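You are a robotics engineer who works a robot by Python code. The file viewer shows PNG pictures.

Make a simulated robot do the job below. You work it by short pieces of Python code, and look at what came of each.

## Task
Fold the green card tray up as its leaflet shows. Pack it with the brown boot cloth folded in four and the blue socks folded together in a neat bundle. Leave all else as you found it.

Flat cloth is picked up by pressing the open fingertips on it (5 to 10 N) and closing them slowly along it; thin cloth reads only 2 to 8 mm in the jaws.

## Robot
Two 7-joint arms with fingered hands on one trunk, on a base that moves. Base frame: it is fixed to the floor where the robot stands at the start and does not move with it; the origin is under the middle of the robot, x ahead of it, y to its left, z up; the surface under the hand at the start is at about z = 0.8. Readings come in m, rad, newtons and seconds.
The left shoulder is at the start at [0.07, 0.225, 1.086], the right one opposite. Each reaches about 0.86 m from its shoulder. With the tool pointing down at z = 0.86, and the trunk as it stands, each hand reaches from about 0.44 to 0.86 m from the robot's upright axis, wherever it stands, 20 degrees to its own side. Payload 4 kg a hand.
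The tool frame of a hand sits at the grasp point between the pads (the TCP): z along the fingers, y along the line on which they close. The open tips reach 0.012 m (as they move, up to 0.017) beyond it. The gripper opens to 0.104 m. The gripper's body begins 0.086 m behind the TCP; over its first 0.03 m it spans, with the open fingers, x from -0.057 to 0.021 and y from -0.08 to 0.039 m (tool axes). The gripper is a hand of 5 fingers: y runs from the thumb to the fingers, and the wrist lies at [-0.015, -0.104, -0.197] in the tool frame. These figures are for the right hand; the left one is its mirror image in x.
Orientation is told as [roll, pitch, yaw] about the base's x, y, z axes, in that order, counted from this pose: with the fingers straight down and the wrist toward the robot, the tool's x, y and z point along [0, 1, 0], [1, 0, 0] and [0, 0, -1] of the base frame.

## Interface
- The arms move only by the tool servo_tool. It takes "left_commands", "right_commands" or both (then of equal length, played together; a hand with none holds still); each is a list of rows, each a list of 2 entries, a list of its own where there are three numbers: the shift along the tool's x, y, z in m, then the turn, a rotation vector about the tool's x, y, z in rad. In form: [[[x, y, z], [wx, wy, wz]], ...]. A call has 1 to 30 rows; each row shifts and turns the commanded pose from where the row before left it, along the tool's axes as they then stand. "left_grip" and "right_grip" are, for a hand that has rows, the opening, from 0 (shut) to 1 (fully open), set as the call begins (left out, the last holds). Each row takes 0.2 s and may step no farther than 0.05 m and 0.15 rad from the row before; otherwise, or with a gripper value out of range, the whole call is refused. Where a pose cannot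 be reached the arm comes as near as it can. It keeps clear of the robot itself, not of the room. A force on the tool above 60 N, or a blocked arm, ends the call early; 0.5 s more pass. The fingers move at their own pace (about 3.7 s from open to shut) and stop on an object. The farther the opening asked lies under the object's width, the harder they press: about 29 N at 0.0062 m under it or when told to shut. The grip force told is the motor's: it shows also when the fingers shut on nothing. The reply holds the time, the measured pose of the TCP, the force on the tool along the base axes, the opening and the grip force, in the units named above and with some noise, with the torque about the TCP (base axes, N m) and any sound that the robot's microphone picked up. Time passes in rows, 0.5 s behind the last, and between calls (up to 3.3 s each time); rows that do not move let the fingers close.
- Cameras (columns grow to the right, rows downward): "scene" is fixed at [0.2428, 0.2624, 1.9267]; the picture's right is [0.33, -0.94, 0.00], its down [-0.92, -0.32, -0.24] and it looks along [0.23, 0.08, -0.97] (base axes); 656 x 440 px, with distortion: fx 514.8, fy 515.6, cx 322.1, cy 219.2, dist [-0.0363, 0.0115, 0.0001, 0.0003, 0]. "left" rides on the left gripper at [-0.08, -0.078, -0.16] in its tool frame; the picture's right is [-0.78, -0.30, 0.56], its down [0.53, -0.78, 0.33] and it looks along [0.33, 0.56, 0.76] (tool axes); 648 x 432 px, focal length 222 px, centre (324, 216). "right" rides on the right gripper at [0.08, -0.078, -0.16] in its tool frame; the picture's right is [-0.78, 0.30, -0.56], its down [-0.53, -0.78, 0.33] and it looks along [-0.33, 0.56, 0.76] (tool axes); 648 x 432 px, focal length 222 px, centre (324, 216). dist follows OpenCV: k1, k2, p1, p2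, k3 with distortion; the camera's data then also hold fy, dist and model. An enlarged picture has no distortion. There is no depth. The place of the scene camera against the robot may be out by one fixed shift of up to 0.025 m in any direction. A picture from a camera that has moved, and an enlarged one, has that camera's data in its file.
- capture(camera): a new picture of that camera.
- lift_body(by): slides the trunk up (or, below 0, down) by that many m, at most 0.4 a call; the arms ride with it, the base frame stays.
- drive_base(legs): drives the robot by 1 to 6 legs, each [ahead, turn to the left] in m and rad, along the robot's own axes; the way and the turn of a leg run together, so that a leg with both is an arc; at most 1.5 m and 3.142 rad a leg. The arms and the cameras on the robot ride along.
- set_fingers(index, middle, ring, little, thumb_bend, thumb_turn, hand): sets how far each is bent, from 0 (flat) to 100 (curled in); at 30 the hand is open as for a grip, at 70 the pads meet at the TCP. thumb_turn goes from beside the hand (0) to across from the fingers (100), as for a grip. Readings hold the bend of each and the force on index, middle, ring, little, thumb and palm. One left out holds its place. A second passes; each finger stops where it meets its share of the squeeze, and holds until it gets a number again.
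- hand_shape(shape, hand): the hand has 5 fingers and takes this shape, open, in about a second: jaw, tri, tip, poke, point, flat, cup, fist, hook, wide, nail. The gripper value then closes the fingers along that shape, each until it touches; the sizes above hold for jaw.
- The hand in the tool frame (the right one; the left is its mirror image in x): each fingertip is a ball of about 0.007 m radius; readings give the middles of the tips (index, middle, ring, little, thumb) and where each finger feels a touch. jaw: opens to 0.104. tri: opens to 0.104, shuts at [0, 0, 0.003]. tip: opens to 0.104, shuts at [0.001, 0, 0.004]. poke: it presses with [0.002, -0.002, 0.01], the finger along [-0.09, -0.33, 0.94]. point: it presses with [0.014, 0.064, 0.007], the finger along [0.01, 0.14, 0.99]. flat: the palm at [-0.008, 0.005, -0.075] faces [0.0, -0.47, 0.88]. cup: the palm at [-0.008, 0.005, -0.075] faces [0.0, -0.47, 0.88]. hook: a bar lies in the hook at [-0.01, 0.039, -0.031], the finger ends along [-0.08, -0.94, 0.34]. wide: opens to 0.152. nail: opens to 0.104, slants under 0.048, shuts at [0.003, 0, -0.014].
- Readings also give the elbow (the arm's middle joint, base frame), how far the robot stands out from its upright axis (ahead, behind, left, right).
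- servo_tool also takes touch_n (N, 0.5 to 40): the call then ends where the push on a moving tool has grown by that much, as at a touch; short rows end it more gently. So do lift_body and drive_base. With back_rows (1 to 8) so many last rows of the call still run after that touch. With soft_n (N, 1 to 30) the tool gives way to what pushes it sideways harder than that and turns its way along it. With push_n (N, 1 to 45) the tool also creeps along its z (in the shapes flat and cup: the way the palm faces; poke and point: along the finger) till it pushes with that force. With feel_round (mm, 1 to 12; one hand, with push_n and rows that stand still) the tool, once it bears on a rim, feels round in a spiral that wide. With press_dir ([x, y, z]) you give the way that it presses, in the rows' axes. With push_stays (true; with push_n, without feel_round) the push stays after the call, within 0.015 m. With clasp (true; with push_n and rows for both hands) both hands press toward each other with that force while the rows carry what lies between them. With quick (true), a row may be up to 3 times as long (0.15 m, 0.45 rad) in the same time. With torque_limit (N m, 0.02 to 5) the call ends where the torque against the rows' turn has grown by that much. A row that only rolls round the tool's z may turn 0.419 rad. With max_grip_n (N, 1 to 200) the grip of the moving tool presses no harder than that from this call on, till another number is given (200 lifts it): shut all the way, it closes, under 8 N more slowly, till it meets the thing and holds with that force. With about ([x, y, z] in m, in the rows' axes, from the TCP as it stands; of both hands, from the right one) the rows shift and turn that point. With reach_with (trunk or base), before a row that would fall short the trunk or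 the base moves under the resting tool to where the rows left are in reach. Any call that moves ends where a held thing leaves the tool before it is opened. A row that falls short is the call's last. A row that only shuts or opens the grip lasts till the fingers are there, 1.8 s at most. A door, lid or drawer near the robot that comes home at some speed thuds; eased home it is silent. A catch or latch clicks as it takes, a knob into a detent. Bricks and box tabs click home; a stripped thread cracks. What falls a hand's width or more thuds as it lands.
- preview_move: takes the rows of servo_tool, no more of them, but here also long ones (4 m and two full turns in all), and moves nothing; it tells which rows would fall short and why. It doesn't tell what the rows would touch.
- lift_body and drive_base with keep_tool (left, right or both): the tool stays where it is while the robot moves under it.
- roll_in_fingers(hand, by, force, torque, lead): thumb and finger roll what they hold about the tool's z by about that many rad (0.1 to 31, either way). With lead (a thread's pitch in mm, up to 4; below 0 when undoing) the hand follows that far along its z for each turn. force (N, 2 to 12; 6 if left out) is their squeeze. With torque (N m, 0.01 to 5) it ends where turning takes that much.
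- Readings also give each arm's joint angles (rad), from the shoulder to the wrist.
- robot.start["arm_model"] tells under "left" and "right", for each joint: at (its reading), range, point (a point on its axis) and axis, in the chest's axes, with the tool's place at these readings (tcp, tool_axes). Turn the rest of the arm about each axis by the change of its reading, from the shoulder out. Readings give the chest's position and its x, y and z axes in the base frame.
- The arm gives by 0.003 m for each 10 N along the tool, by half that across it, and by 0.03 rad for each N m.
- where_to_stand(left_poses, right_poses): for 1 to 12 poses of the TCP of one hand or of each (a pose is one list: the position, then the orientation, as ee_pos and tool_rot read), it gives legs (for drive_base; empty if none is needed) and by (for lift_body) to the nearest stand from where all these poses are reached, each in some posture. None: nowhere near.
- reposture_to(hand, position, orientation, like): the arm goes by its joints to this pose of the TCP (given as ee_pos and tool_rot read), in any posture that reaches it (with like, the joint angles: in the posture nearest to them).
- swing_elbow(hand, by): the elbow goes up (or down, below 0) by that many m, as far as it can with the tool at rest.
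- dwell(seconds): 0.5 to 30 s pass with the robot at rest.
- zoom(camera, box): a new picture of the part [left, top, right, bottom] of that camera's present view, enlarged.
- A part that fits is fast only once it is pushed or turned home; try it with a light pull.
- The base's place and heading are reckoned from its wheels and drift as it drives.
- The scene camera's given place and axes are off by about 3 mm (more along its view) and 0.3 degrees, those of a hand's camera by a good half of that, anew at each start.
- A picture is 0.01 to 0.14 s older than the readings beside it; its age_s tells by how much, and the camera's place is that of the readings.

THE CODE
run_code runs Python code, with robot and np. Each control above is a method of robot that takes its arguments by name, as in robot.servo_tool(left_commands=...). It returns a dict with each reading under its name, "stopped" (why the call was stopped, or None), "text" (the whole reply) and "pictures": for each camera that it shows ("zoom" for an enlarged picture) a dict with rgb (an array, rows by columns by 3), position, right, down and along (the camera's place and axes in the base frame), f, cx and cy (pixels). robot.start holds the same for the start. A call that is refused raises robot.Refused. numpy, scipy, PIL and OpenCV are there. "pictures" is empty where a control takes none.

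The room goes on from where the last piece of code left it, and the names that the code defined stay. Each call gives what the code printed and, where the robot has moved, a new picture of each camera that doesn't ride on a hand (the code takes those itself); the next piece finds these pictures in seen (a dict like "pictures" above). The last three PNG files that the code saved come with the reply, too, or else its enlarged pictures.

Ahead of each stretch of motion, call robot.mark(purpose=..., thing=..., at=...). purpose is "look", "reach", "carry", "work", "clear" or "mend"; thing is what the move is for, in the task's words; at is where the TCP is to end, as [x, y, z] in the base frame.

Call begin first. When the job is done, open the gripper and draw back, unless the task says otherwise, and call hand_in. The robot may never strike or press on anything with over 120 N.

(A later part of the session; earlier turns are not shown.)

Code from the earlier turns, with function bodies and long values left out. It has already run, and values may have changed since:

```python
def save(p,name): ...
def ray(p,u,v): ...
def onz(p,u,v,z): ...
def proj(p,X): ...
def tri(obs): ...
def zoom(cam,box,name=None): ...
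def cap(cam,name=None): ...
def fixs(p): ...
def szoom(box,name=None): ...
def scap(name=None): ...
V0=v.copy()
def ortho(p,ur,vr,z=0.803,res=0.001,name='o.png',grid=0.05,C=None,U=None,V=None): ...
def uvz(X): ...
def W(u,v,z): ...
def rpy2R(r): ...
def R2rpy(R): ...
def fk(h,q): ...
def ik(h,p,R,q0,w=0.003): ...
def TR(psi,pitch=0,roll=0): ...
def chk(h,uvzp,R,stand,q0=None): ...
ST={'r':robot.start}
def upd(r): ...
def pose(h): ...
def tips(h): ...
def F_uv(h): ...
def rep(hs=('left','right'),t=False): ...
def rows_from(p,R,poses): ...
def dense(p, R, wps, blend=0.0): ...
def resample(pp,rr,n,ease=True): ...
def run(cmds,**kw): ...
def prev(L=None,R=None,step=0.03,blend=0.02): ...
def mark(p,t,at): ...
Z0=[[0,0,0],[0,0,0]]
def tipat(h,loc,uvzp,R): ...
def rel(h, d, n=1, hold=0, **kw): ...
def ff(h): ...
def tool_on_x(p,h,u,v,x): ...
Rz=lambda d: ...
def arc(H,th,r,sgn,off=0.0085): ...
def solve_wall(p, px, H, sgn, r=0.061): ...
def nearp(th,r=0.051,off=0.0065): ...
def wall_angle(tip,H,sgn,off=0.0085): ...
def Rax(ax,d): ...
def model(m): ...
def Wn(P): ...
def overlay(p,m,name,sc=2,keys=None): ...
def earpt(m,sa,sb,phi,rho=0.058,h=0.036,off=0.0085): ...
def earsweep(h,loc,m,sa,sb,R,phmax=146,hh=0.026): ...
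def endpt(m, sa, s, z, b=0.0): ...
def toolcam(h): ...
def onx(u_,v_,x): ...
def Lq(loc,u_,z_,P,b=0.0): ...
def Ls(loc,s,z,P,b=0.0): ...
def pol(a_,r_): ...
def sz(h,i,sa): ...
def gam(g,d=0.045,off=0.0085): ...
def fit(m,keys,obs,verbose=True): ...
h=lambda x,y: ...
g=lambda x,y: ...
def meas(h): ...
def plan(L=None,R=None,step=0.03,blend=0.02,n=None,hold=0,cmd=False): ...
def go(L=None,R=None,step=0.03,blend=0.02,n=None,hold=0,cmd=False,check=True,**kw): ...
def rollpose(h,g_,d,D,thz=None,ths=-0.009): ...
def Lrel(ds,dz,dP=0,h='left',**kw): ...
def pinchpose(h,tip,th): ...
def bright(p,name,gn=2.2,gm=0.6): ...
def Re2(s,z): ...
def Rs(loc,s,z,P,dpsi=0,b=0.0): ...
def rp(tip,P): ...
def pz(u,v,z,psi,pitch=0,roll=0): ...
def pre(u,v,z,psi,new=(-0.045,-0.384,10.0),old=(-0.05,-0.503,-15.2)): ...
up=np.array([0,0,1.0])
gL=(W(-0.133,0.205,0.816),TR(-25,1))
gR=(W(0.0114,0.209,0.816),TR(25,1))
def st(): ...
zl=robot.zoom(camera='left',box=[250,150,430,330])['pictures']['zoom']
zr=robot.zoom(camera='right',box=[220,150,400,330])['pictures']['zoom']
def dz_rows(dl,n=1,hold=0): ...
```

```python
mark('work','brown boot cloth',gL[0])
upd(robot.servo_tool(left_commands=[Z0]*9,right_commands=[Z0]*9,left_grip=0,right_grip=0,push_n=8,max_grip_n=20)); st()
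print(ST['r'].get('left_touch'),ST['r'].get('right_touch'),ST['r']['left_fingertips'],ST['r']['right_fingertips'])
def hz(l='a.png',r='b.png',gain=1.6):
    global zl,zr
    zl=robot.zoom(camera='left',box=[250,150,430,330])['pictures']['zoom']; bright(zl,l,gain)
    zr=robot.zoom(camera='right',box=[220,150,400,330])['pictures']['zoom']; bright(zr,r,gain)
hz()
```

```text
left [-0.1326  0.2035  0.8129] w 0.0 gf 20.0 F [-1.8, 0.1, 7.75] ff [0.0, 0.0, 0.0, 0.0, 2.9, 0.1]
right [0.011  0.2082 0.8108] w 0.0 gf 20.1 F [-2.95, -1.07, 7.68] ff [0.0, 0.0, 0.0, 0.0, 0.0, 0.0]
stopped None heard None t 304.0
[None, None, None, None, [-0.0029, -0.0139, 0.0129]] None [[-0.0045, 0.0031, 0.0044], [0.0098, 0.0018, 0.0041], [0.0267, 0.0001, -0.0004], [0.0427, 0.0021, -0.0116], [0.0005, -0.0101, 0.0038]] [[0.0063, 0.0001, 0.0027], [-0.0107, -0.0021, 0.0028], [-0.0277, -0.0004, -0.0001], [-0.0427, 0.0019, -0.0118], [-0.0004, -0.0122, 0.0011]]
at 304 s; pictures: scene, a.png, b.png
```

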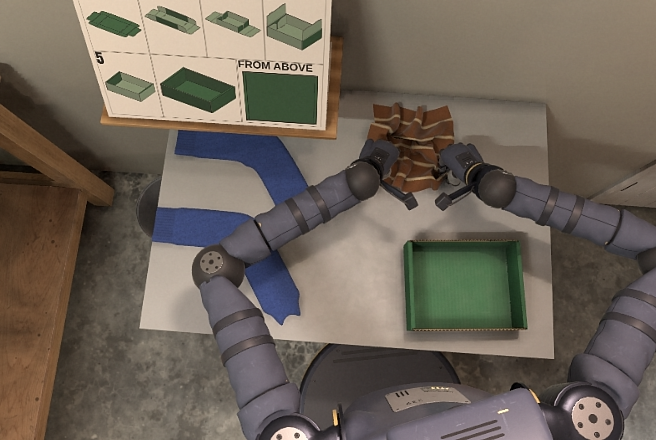

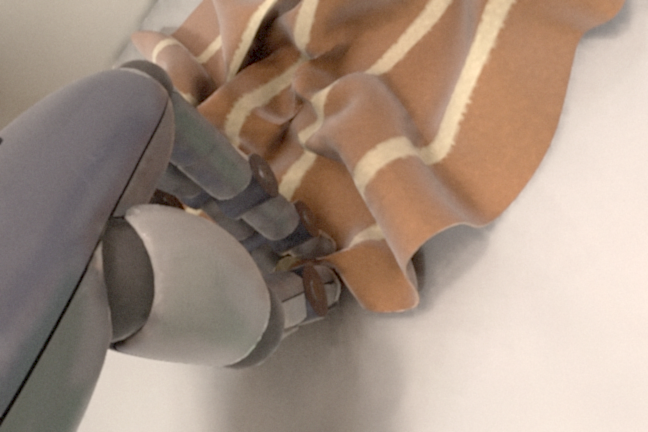

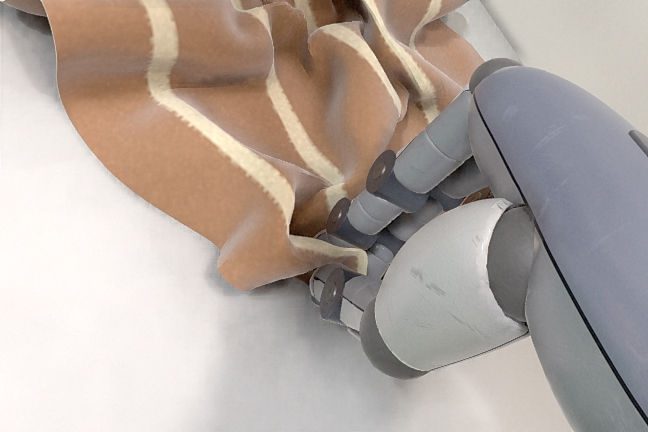

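```python
mark('carry','brown boot cloth',W(-0.122,0.2,0.92))
go([(W(-0.133,0.204,0.84),gL[1]),(W(-0.122,0.2,0.92),gL[1])],[(W(0.012,0.208,0.84),gR[1]),(W(0.055,0.203,0.92),gR[1])],step=0.016,blend=0.015)
st(); pl=cap('left','l.png'); pr=cap('right','r.png'); pc=szoom([340,70,520,220],'c.png')
```

```text
left [-0.1226  0.2012  0.9157] w 0.0 gf 19.9 F [-0.1, 0.1, 1.1] ff [0.0, 0.0, 0.0, 0.1, 0.1, 0.0]
right [0.0559 0.2038 0.914 ] w 0.0 gf 19.5 F [-0.5, -0.8, -1.1] ff [0.1, 0.0, 0.1, 0.0, 0.1, 0.1]
stopped None heard None t 306.1
at 306 s; pictures: scene, l.png, r.png, c.png
```

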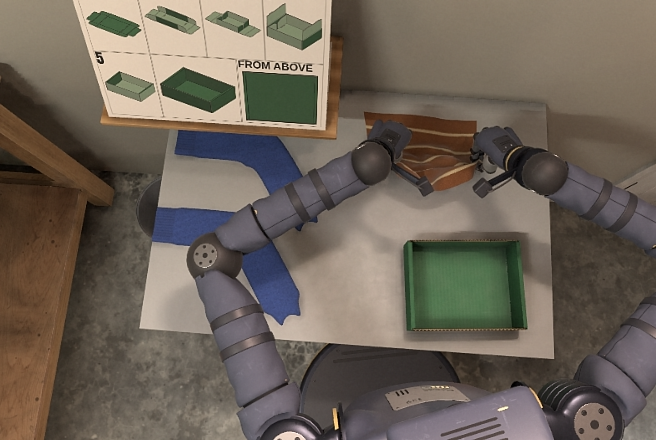

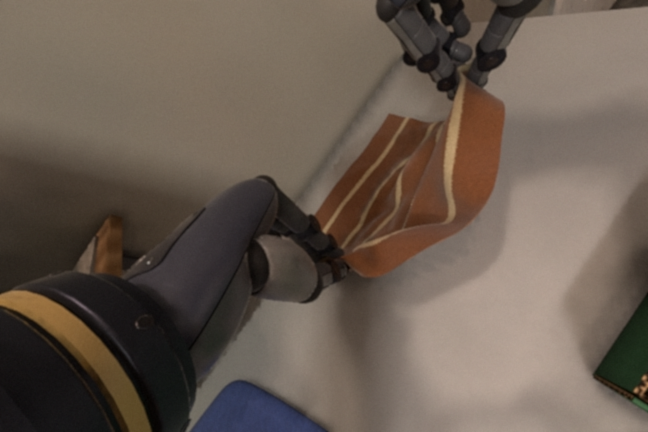

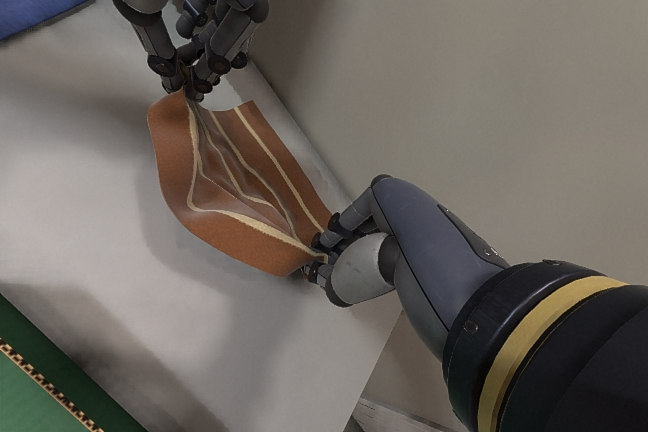

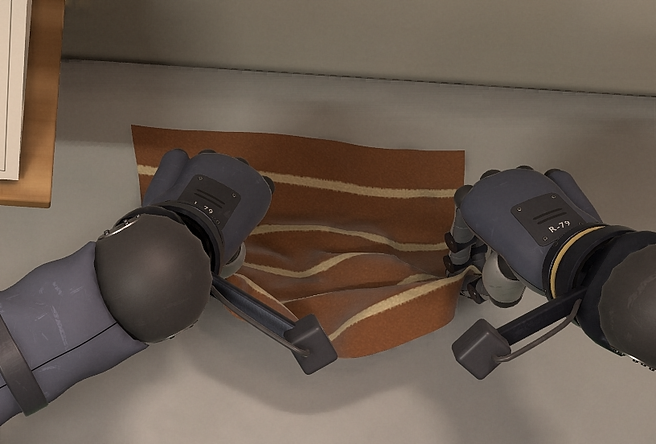

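```python
A=uvz(onz(pc,131,125,0.802)); B=uvz(onz(pc,465,151,0.802)); print(A,B,np.linalg.norm(A-B))
zl=robot.zoom(camera='left',box=[290,60,540,300])['pictures']['zoom']; bright(zl,'a.png',1.6)
zr=robot.zoom(camera='right',box=[120,70,370,310])['pictures']['zoom']; bright(zr,'b.png',1.5)
print(ST['r']['text'][:900])
```

```text
[-0.1812  0.3515  0.802 ] [0.0875 0.3476 0.802 ] 0.2687851863101434
clock: 306.1
left_ee_pos: [0.6608, 0.254, 0.9157]
left_tool_rot: [-0.005, -0.018, -0.173]
left_wrist_force: [-0.1, 0.1, 1.1]
left_wrist_torque: [0.13, -0.02, -0.01]
left_width: 0.0
left_gripper_force: 19.9
left_shape: jaw
left_bend: [69.0, 71.0, 72.0, 72.0, 70.0, 100.0]
left_finger forces: [0.0, 0.0, 0.0, 0.1, 0.1, 0.0]
left_fingertips: [[-0.0045, 0.0031, 0.0044], [0.0098, 0.0018, 0.0041], [0.0267, 0.0001, -0.0004], [0.0427, 0.0021, -0.0116], [0.0005, -0.0101, 0.0038]]
left_joint angles: [1.492, 0.382, -1.391, 1.6, 1.121, -1.173, 0.646]
left_elbow: [0.322, 0.487, 1.066]
right_ee_pos: [0.7101, 0.0824, 0.914]
right_tool_rot: [0.004, -0.01, 0.698]
right_wrist_force: [-0.5, -0.8, -1.1]
right_wrist_torque: [0.09, 0.07, 0.05]
right_width: 0.0
right_gripper_force: 19.5
right_shape: jaw
right_bend: [71.0, 72.0, 72.0, 72.0, 64.0, 100.0]
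right_finger forces: [0.1, 0.0, 0.1, 0.0, 0.1, 0.1]
right_fi
at 306 s; pictures: a.png, b.png
```

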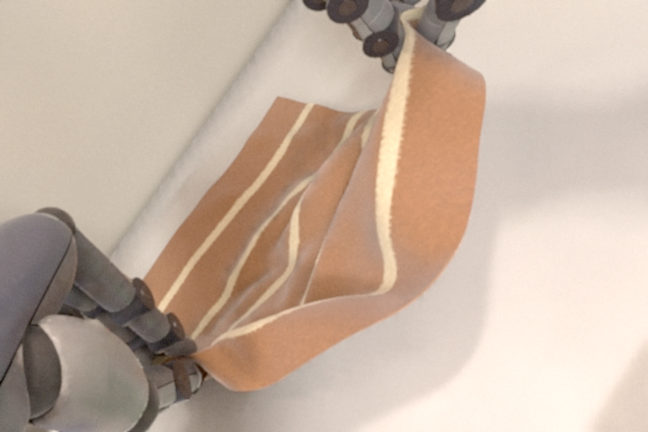

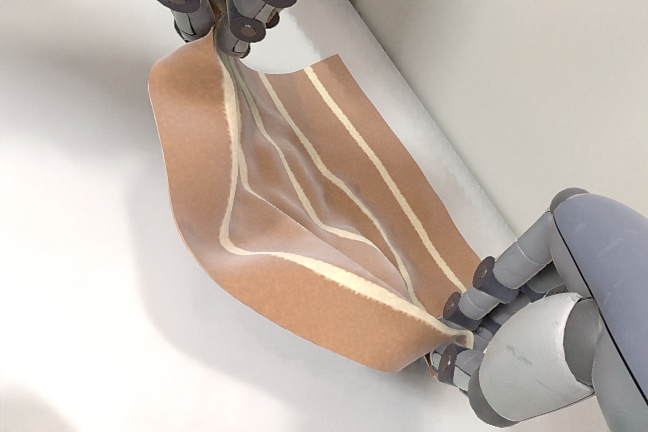

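```python
mark('carry','brown boot cloth',W(-0.094,0.115,1.055))
go([(W(-0.105,0.135,1.0),gL[1]),(W(-0.094,0.115,1.055),gL[1])],[(W(0.11,0.135,1.0),gR[1]),(W(0.134,0.115,1.055),gR[1])],step=0.016,blend=0.03,hold=2)
st(); pl=cap('left','l.png'); pr=cap('right','r.png'); pc=szoom([340,90,560,260],'c.png')
```

```text
left [-0.0909  0.1137  1.0551] w 0.0 gf 20.2 F [2.06, -4.9, -1.58] ff [0.0, 0.0, 0.1, 0.0, 0.0, 0.1]
right [0.1318 0.1147 1.0562] w 0.0 gf 19.8 F [-1.17, 6.69, -0.48] ff [0.0, 0.1, 0.0, 0.0, 0.0, 0.0]
stopped None heard None t 309.6
at 310 s; pictures: scene, l.png, r.png, c.png
```

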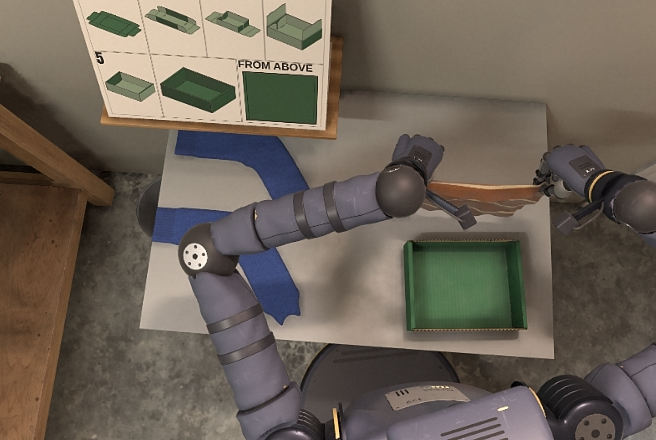

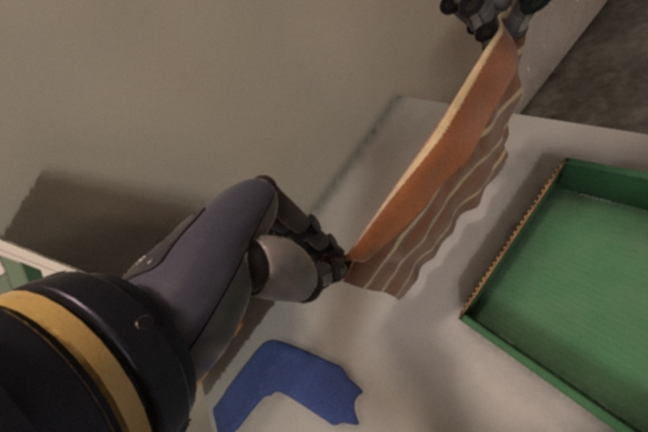

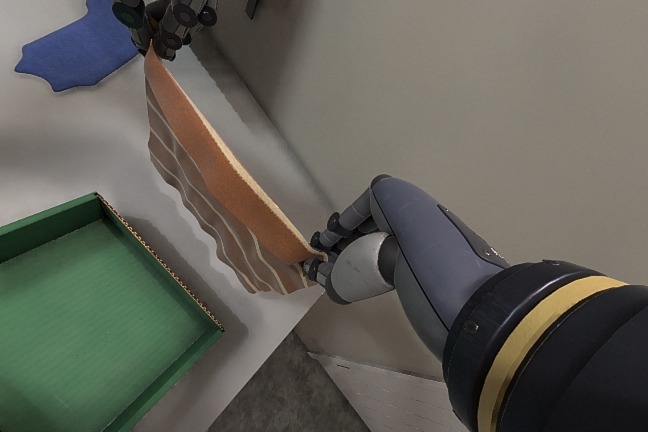

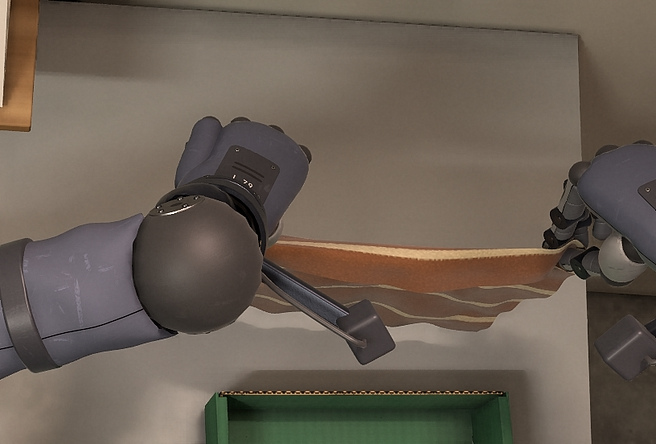

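```python
zl=robot.zoom(camera='left',box=[320,20,560,320])['pictures']['zoom']; bright(zl,'a.png',1.6)
zr=robot.zoom(camera='right',box=[120,30,360,320])['pictures']['zoom']; bright(zr,'b.png',1.5)
print(zl['rgb'].shape,zr['rgb'].shape)
```

```text
(432, 648, 3) (432, 648, 3)
at 310 s; pictures: a.png, b.png
```

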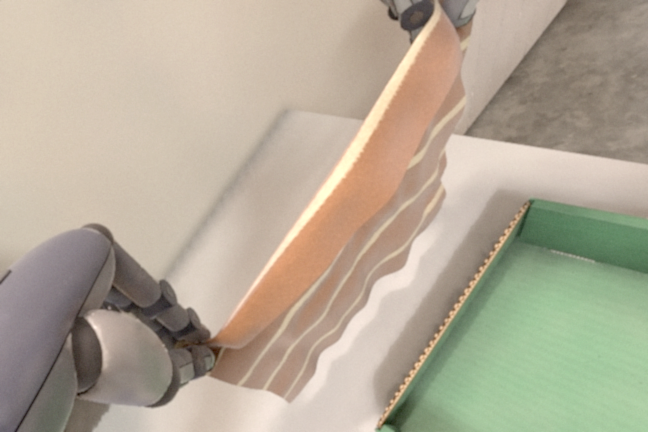

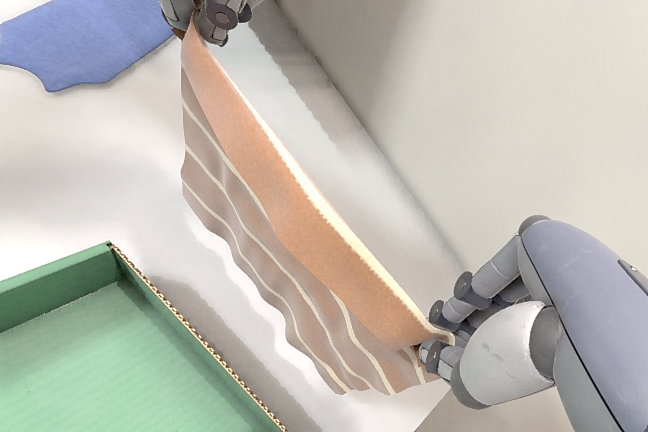

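```python
def T3(*obs):
    o=tri(list(obs)); 
    return (np.round(uvz(o[0]),4),o[1:]) if isinstance(o,tuple) else np.round(uvz(o),4)
print(T3((zl,290,403),(zr,183,194)))
print(T3((zl,441,207),(zr,338,395)))
print(T3((zl,441,207),(pc,488,329)),T3((zr,338,395),(pc,488,329)))
```

```text
(array([-0.1143,  0.1084,  0.8361]), ([0.0018682729957365148, 0.0018682729957366032],))
(array([0.1486, 0.1098, 0.8336]), ([0.002037188282109814, 0.0020371882821097003],))
(array([0.1687, 0.1196, 0.7959]), ([0.0020397181222477205, 0.002039718122247767],)) (array([0.1444, 0.1032, 0.8639]), ([0.0003486680140966905, 0.0003486680140964409],))
at 310 s; pictures: none, as the robot has not moved
```

```python
uL,uR=-0.0895,0.1305
mark('work','brown boot cloth',W(uL,0.272,0.895))
pts=[(0.138,1.026),(0.165,1.004),(0.272,0.897)]
go([(W(uL,v,z),gL[1]) for v,z in pts],[(W(uR,v,z),gR[1]) for v,z in pts],step=0.014,blend=0.01,hold=1,cmd=True)
st(); pl=cap('left','l.png'); pr=cap('right','r.png'); pc=szoom([340,90,560,260],'c.png')
```

```text
left [-0.0896  0.273   0.8967] w 0.0 gf 20.2 F [-0.9, -4.0, 1.0] ff [0.1, 0.1, 0.0, 0.1, 0.0, 0.0]
right [0.13   0.2735 0.8979] w 0.0 gf 20.1 F [-1.9, 3.8, -0.3] ff [0.0, 0.1, 0.0, 0.0, 0.0, 0.1]
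stopped None heard None t 314.4
at 315 s; pictures: scene, l.png, r.png, c.png
```

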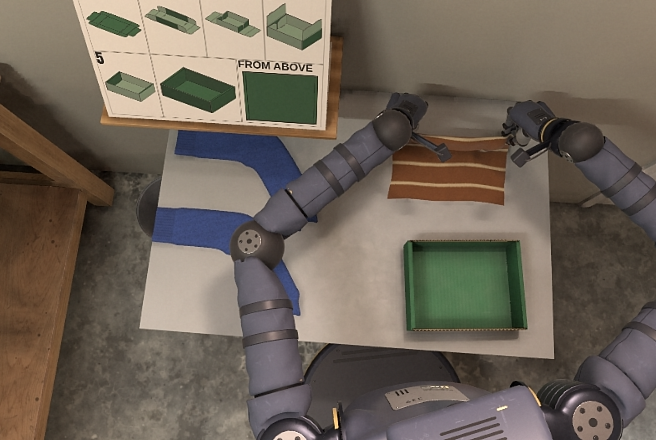

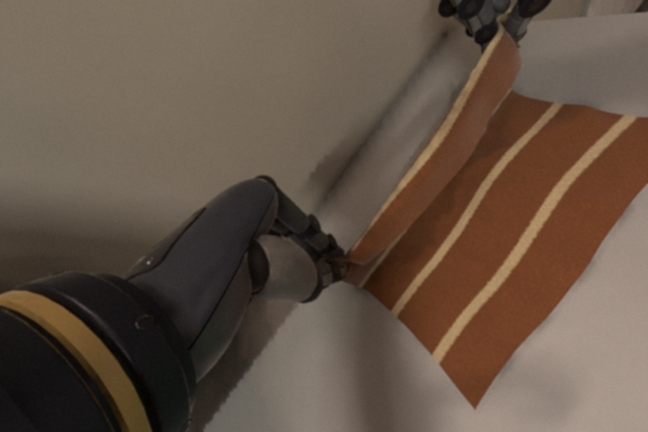

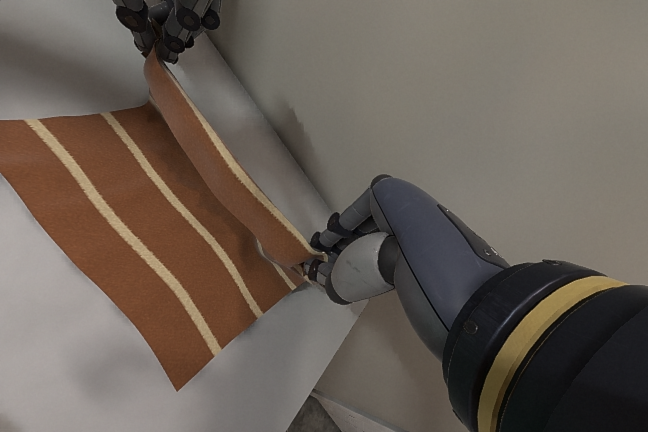

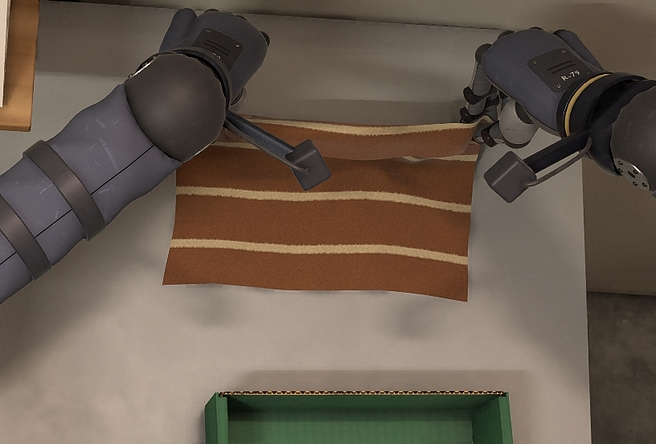

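```python
for P,pts_ in ((pc,[(162,284),(467,302),(172,242),(468,260),(176,191),(470,208)]),(pl,[(475,408),(437,357),(396,311)]),(pr,[(178,391),(218,352),(260,313)])):
    print([list(np.round(uvz(onz(P,u,v,0.802))[:2],4)) for u,v in pts_])
ortho(pc,(-0.15,0.2),(0.09,0.35),z=0.802,res=0.0005,name='a.png')
```

```text
[[np.float64(-0.1175), np.float64(0.1409)], [np.float64(0.149), np.float64(0.1432)], [np.float64(-0.1103), np.float64(0.1801)], [np.float64(0.1504), np.float64(0.1817)], [np.float64(-0.1085), np.float64(0.228)], [np.float64(0.1529), np.float64(0.2303)]]
[[np.float64(-0.1165), np.float64(0.1405)], [np.float64(-0.1084), np.float64(0.179)], [np.float64(-0.1038), np.float64(0.2292)]]
[[np.float64(0.1498), np.float64(0.1475)], [np.float64(0.1497), np.float64(0.1841)], [np.float64(0.1511), np.float64(0.2334)]]
at 315 s; pictures: a.png
```

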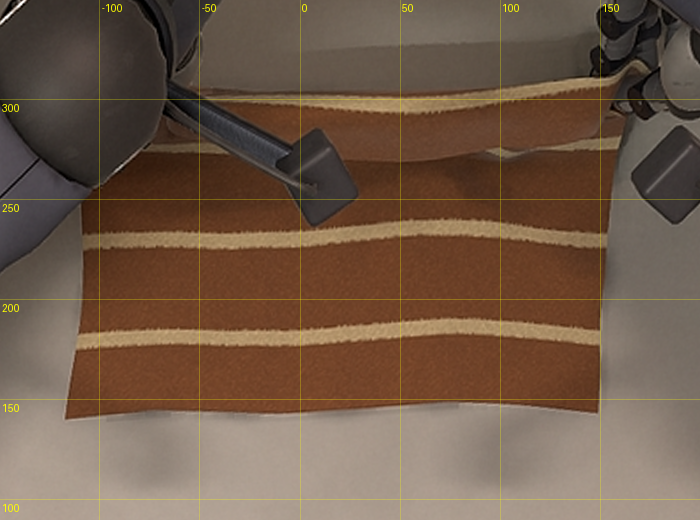

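```python
uL,uR=-0.092,0.1265
mark('work','brown boot cloth',W(uL,0.195,0.819))
pts=[(0.232,0.876),(0.196,0.845),(0.189,0.832),(0.195,0.819)]
go([(W(uL,v-0.001,z),gL[1]) for v,z in pts],[(W(uR,v+0.001,z),gR[1]) for v,z in pts],step=0.011,blend=0.008,hold=1,cmd=True)
st(); pl=cap('left','l.png'); pr=cap('right','r.png'); pc=szoom([360,110,540,240],'c.png')
```

```text
left [-0.0923  0.1946  0.8185] w 0.0 gf 20.2 F [0.4, -2.6, 2.3] ff [0.1, 0.1, 0.1, 0.0, 0.1, 0.0]
right [0.1262 0.1971 0.8202] w 0.0 gf 20.1 F [-1.8, 2.2, 0.0] ff [0.1, 0.0, 0.1, 0.1, 0.0, 0.0]
stopped None heard None t 317.8
at 318 s; pictures: scene, l.png, r.png, c.png
```

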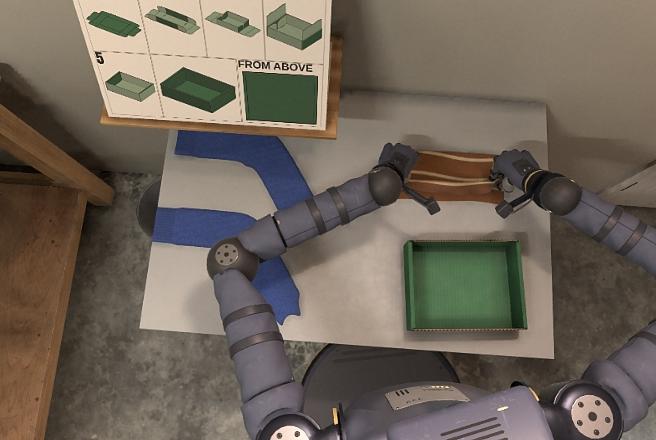

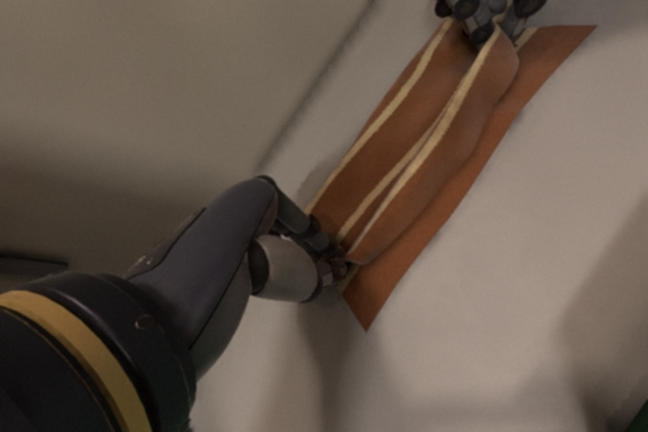

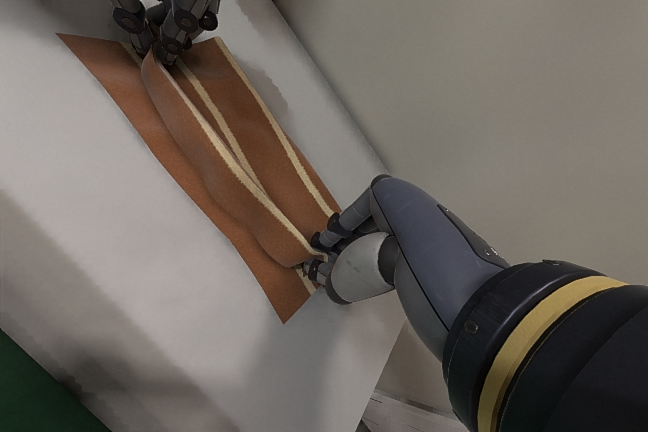

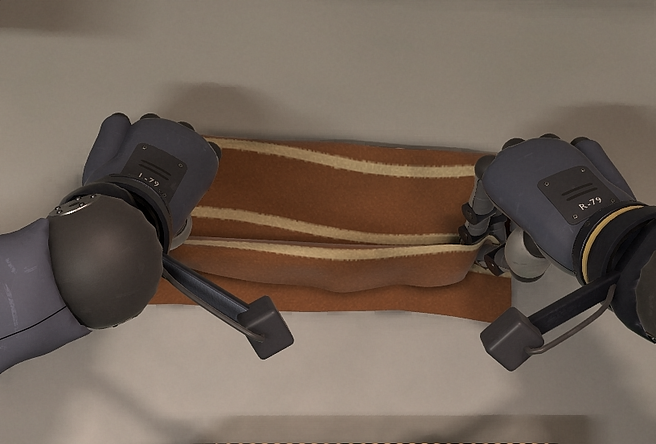

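```python
ortho(pc,(-0.15,0.2),(0.11,0.32),z=0.805,res=0.0004,name='a.png',grid=0.025)
ortho(pr,(-0.15,0.2),(0.11,0.32),z=0.805,res=0.0004,name='b.png',grid=0.025)
ortho(pl,(-0.15,0.2),(0.11,0.32),z=0.805,res=0.0004,name='c.png',grid=0.025)
```

```text
at 318 s; pictures: a.png, b.png, c.png
```

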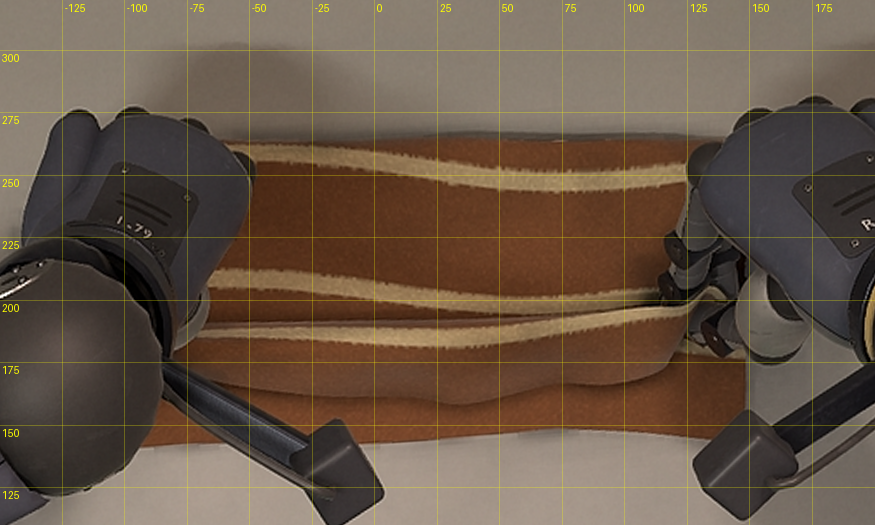

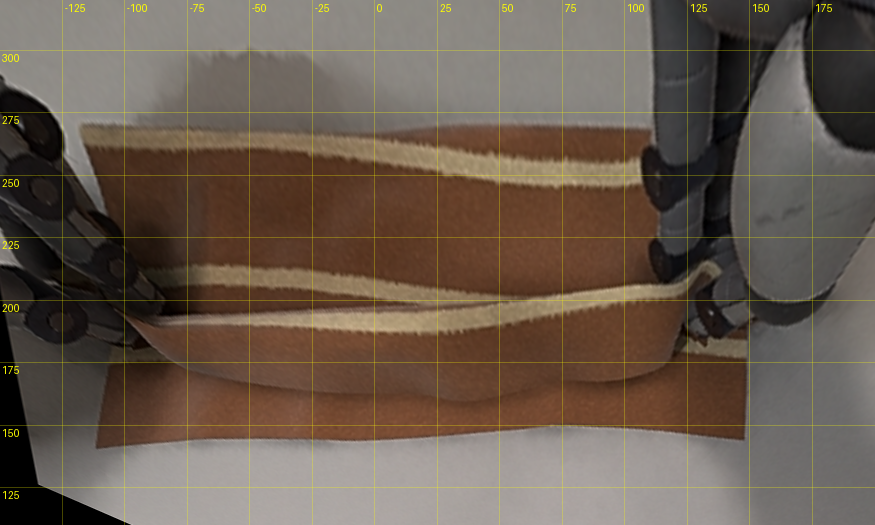

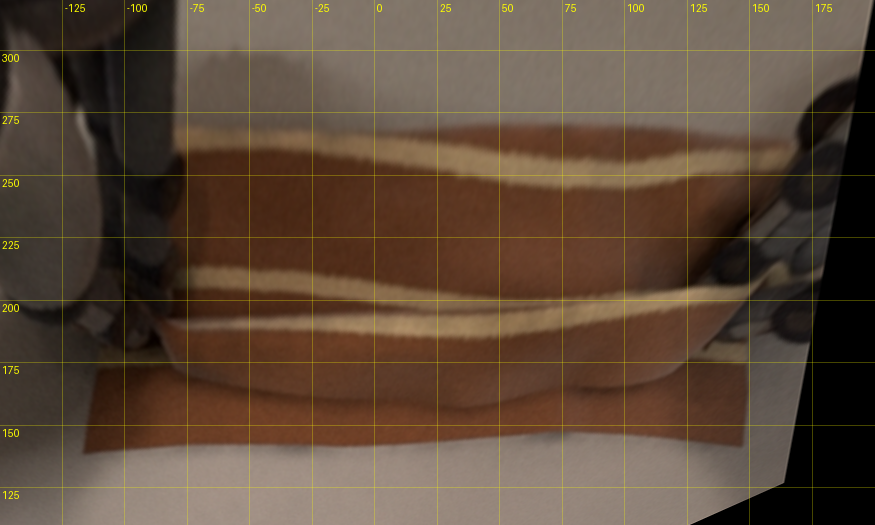

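```python
mark('mend','brown boot cloth',W(uL,0.209,0.818))
ptsL=[(0.215,0.85),(0.247,0.862),(0.222,0.843),(0.209,0.821)]
ptsR=[(0.218,0.85),(0.255,0.862),(0.230,0.843),(0.216,0.821)]
go([(W(uL,v,z),gL[1]) for v,z in ptsL],[(W(uR,v,z),gR[1]) for v,z in ptsR],step=0.010,blend=0.004,hold=1,cmd=True)
st(); pl=cap('left','l.png'); pr=cap('right','r.png'); pc=szoom([360,110,540,240],None)
ortho(pc,(-0.15,0.2),(0.11,0.32),z=0.805,res=0.0004,name='a.png',grid=0.025)
ortho(pr,(-0.15,0.2),(0.11,0.32),z=0.805,res=0.0004,name='b.png',grid=0.025)
```

```text
left [-0.092   0.2101  0.8207] w 0.0 gf 20.3 F [-0.2, -1.3, 0.9] ff [0.0, 0.0, 0.0, 0.0, 0.0, 0.0]
right [0.126  0.2178 0.8219] w 0.0 gf 19.8 F [-0.4, 1.5, 1.2] ff [0.0, 0.1, 0.0, 0.1, 0.0, 0.0]
stopped None heard None t 321.2
at 321 s; pictures: scene, r.png, a.png, b.png
```

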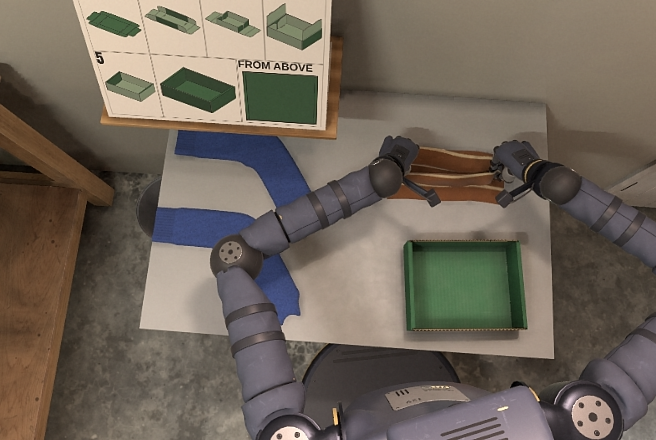

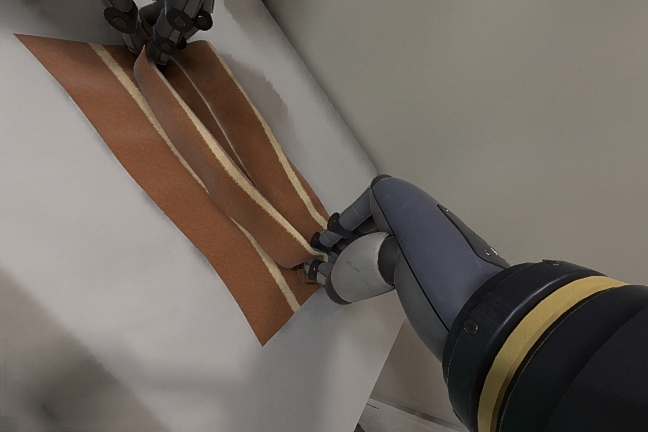

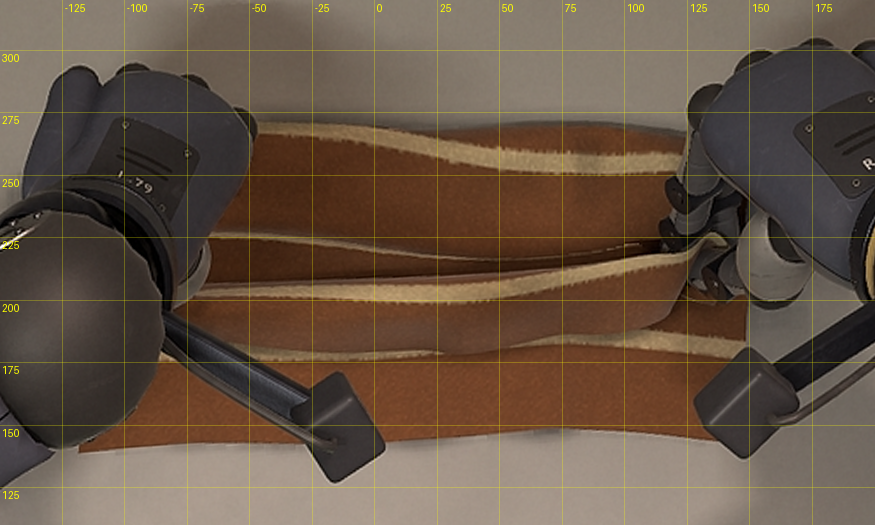

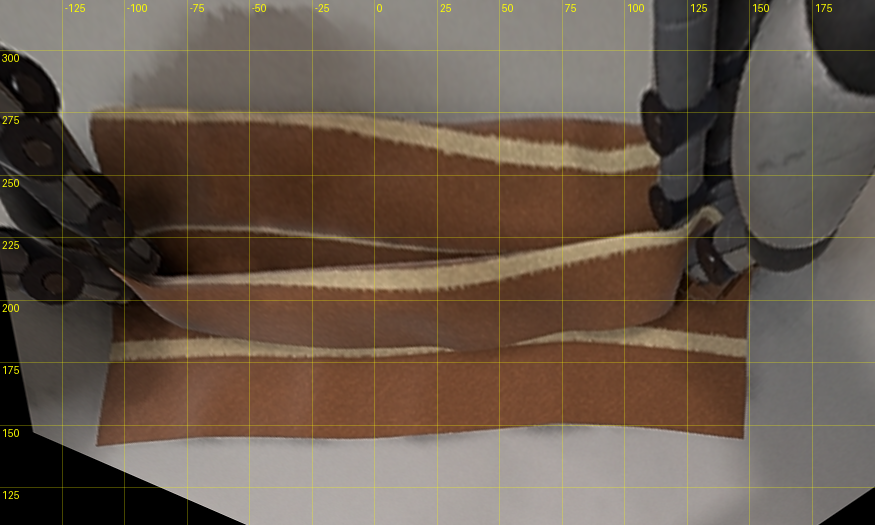

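```python
mark('work','brown boot cloth',W(-0.104,0.185,0.814))
go([(W(uL,0.209,0.8132),gL[1])],[(W(uR,0.216,0.8128),gR[1])],n=2,hold=1,cmd=True); st()
rows=[[[0,-0.0028,0],[0,0,0]]]*10
upd(robot.servo_tool(left_commands=rows,right_commands=rows,left_grip=0.56,right_grip=0.56)); st()
pl=cap('left','l.png'); pr=cap('right','r.png'); pc=szoom([360,110,540,240],None)
ortho(pc,(-0.15,0.2),(0.11,0.32),z=0.805,res=0.0004,name='a.png',grid=0.025)
```

```text
left [-0.0913  0.2103  0.8155] w 0.0 gf 20.1 F [0.4, -1.0, 5.4] ff [0.1, 0.0, 0.0, 0.0, 0.0, 0.1]
right [0.1263 0.2167 0.814 ] w 0.0 gf 20.0 F [-0.8, 1.7, 1.3] ff [0.0, 0.0, 0.0, 0.0, 0.0, 0.0]
stopped None heard None t 322.1
left [-0.1035  0.1842  0.8131] w 0.054 gf 0.1 F [1.2, 0.3, 0.4] ff [0.0, 0.0, 0.0, 0.0, 0.0, 0.1]
right [0.1389 0.1922 0.8138] w 0.059 gf 0.0 F [-1.0, 1.1, -0.4] ff [0.1, 0.1, 0.1, 0.1, 0.0, 0.0]
stopped None heard None t 324.6
at 325 s; pictures: scene, l.png, r.png, a.png
```

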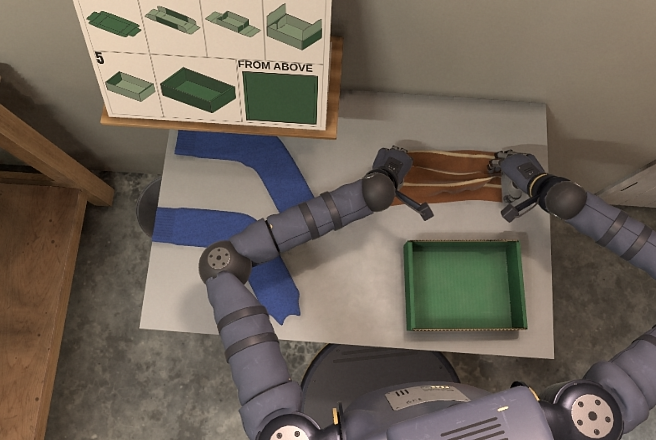

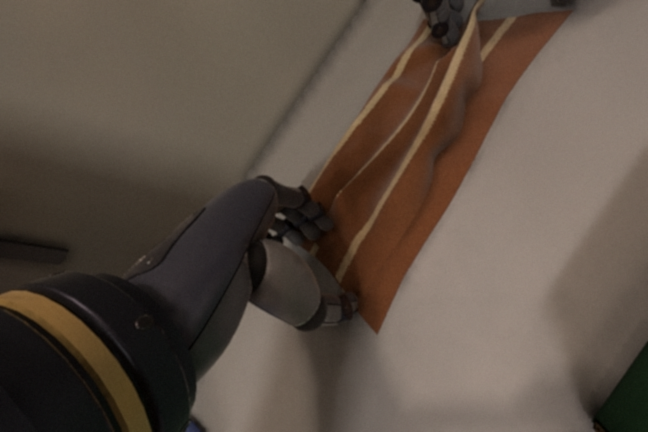

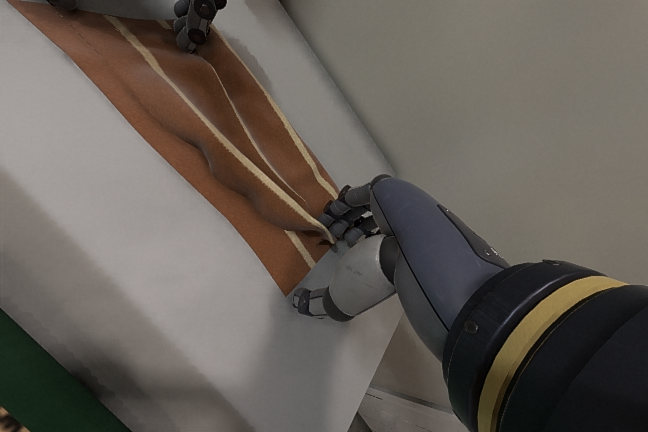

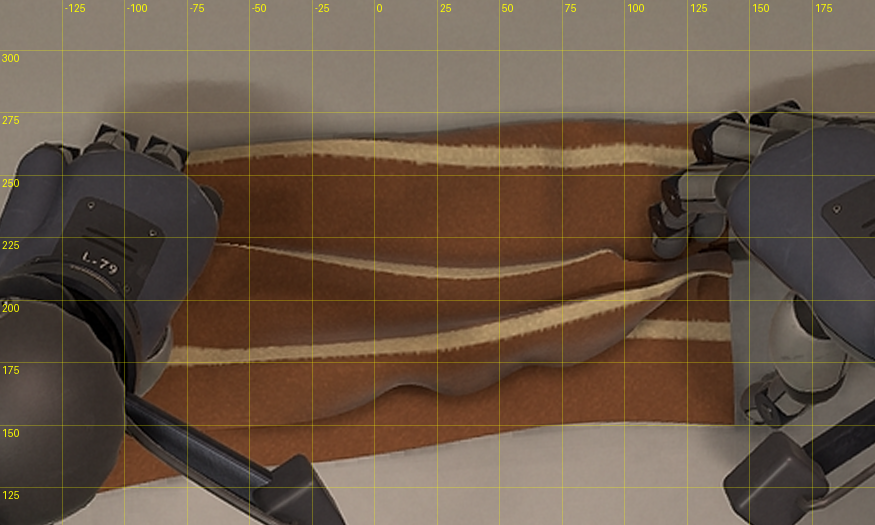

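```python
zr=robot.zoom(camera='right',box=[240,170,390,310])['pictures']['zoom']; bright(zr,'b.png',1.9)
zl=robot.zoom(camera='left',box=[390,0,590,150])['pictures']['zoom']; bright(zl,'a.png',2.0)
zl2=robot.zoom(camera='left',box=[280,170,460,350])['pictures']['zoom']; bright(zl2,'c.png',2.0)
```

```text
at 325 s; pictures: b.png, a.png, c.png
```

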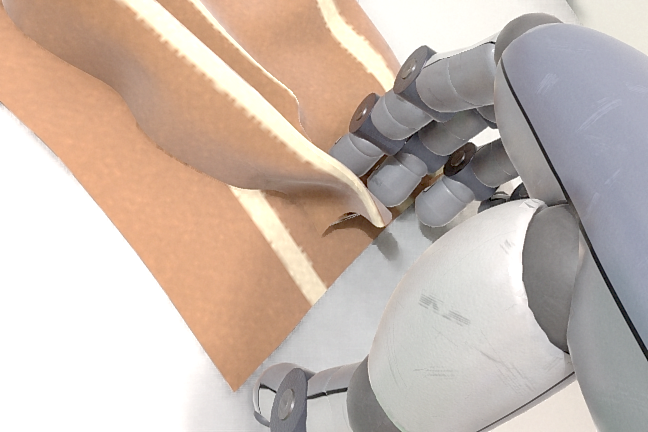

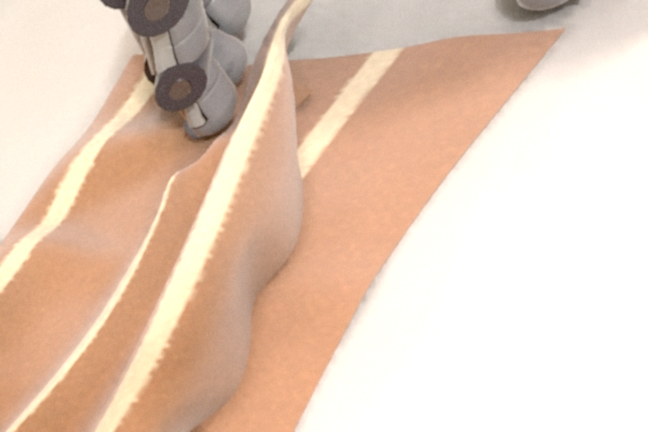

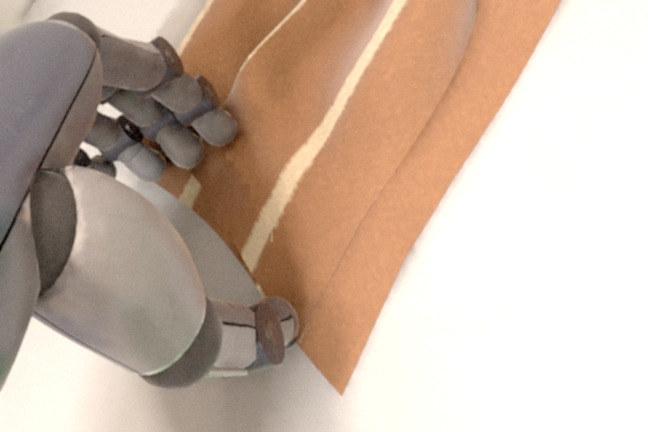

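```python
zr=robot.zoom(camera='right',box=[150,100,360,260])['pictures']['zoom']; bright(zr,'b.png',1.9)
zl=robot.zoom(camera='left',box=[380,0,540,200])['pictures']['zoom']; bright(zl,'a.png',2.0)
pc=szoom([425,135,520,210],None); bright(pc,'c.png',1.6)
print(uvz(np.array(zl['position'])),uvz(np.array(zr['position'])))
```

```text
[-0.0642  0.0789  0.9711] [0.101  0.0847 0.9724]
at 325 s; pictures: b.png, a.png, c.png
```

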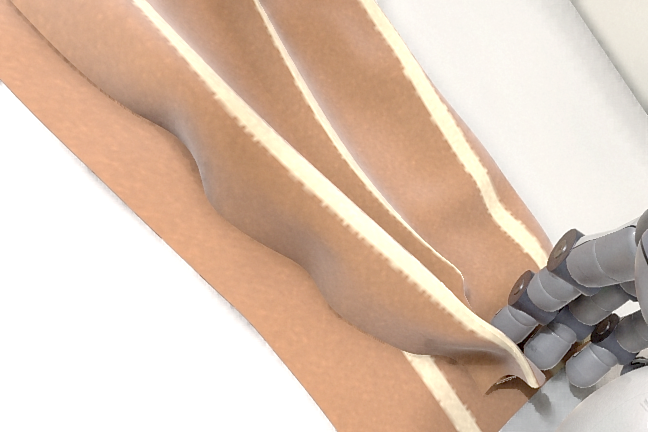

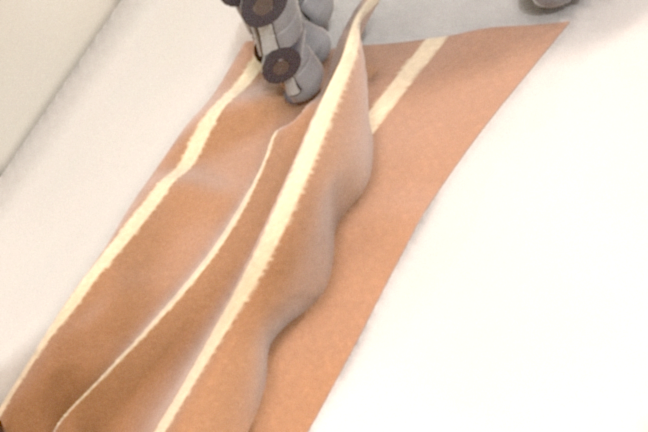

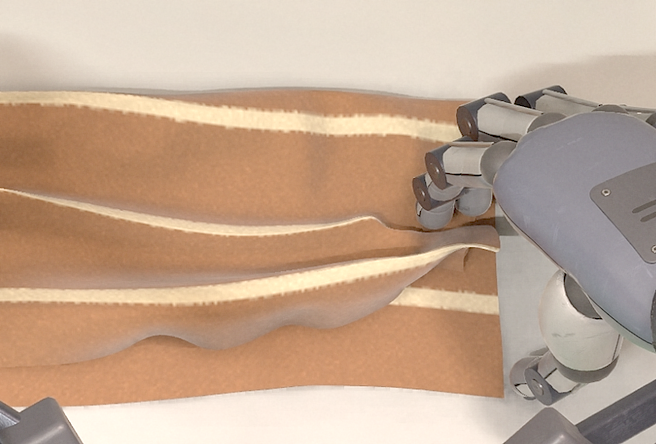

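```python
print('apex end',T3((zr,541,383),(pc,499,249)),T3((zr,541,383),(zl,374,2)))
print('pleat end',T3((zr,463,278),(zl,277,130)),T3((zr,463,278),(pc,372,217)))
print('notch',T3((zr,180,140),(zl,270,342)),T3((zr,180,140),(pc,160,337)))
print('notch2',T3((zr,305,268),(zl,334,228)),T3((zr,305,268),(pc,285,326)))
print('bulge',T3((zr,215,212),(zl,322,288)),T3((zr,215,212),(pc,215,347)))
print('crease kink',T3((zr,487,190),(zl,183,168)))
for P,pts_ in ((zr,[(410,354),(487,393),(500,378)]),(zl,[(372,135),(567,24)]),(pc,[(393,302),(503,397),(466,268)])):
    print([list(np.round(uvz(onz(P,u,v,0.803))[:2],4).tolist()) for u,v in pts_])
print([np.round(x,4) for x in tips('right')]); print([np.round(x,4) for x in tips('left')])
```

```text
apex end (array([0.1342, 0.2003, 0.8328]), ([0.0007625601067044299, 0.0007625601067045383],)) (array([0.1366, 0.2049, 0.8253]), ([0.00158743965886596, 0.0015874396588660424],))
pleat end (array([0.0943, 0.217 , 0.8115]), ([0.0003740219816672106, 0.0003740219816669107],)) (array([0.0935, 0.219 , 0.8086]), ([0.0009460877641048531, 0.0009460877641048675],))
notch (array([0.0131, 0.1677, 0.8013]), ([0.0007789085152428688, 0.0007789085152429231],)) (array([0.0131, 0.1673, 0.8016]), ([0.0010659840003233207, 0.0010659840003233833],))
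notch2 (array([0.0636, 0.1759, 0.8   ]), ([0.0011988097115314639, 0.0011988097115317904],)) (array([0.0627, 0.1766, 0.7982]), ([0.0015420366968526434, 0.0015420366968527637],))
bulge (array([0.0375, 0.1629, 0.8026]), ([0.00036510760561568617, 0.00036510760561561927],)) (array([0.0353, 0.1655, 0.7969]), ([0.0003685805708092042, 0.0003685805708095278],))
crease kink (array([0.0721, 0.2493, 0.8133]), ([0.0010952274591533504, 0.0010952274591534592],))
[[0.1047, 0.1876], [0.1313, 0.2031], [0.1305, 0.2114]]
[[0.101, 0.1835], [0.1443, 0.1489]]
[[0.1024, 0.1862], [0.1444, 0.1508], [0.1307, 0.2021]]
[array([0.1173, 0.2225, 0.8098]), array([0.133 , 0.2296, 0.8102]), array([0.1483, 0.2379, 0.8145]), array([0.1609, 0.2455, 0.8266]), array([0.1548, 0.1589, 0.8101])]
[array([-0.0836,  0.214 ,  0.81  ]), array([-0.0996,  0.2211,  0.8099]), array([-0.1139,  0.2292,  0.8136]), array([-0.1262,  0.2359,  0.8258]), array([-0.119 ,  0.1519,  0.8097])]
at 325 s; pictures: none, as the robot has not moved
```

```python
def yv(psi): a_=np.radians(psi); return np.array([-np.sin(a_),np.cos(a_)])
def by_thumb(th,psi,w): return np.array(th)+(w/2+0.0075)*yv(psi)
psL,psR=-12,20; wL,wR=0.07,0.058
tL=by_thumb((-0.098,0.166),psL,wL); tR=by_thumb((0.105,0.195),psR,wR); print(tL,tR)
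RLs,RRs=TR(psL,0.4),TR(psR,0.4)
pL,RL=meas('left'); pR,RR=meas('right')
mark('mend','brown boot cloth',W(*tR,0.812))
Lw=[(pL+up*0.022,RL),(W(*tL,0.838),RLs),(W(*tL,0.8105),RLs)]
Rw=[(pR+up*0.028,RR),(W(tR[0]+0.008,tR[1]-0.022,0.838),RRs),(W(*tR,0.815),RRs),(W(*tR,0.8105),RRs)]
go(Lw,Rw,step=0.009,blend=0.006,hold=2,left_grip=wL/0.104,right_grip=wR/0.104); st()
def look3(ur=(-0.15,0.2),vr=(0.09,0.32),z=0.803,box=[360,110,540,240],gain=1.5):
    global pl,pr,pc
    pl=cap('left',None) if False else robot.capture(camera='left')['pictures']['left']; bright(pl,'l.png',gain)
    pr=robot.capture(camera='right')['pictures']['right']; bright(pr,'r.png',gain)
    pc=szoom(box,None); ortho(pc,ur,vr,z=z,res=0.0004 if ur[1]-ur[0]<0.37 else 0.0006,name='a.png',grid=0.025 if ur[1]-ur[0]<0.37 else 0.05)
look3()
```

```text
[-0.0892  0.2076] [0.0925 0.2293]
left [-0.0891  0.2077  0.8125] w 0.0691 gf 0.1 F [1.19, -0.58, 5.5] ff [0.0, 0.0, 0.1, 0.1, 0.0, 0.1]
right [0.0923 0.2286 0.812 ] w 0.059 gf 0.1 F [-2.66, -1.61, 4.0] ff [0.0, 0.0, 0.0, 0.0, 0.0, 0.1]
stopped None heard None t 328.4
at 328 s; pictures: scene, l.png, r.png, a.png
```

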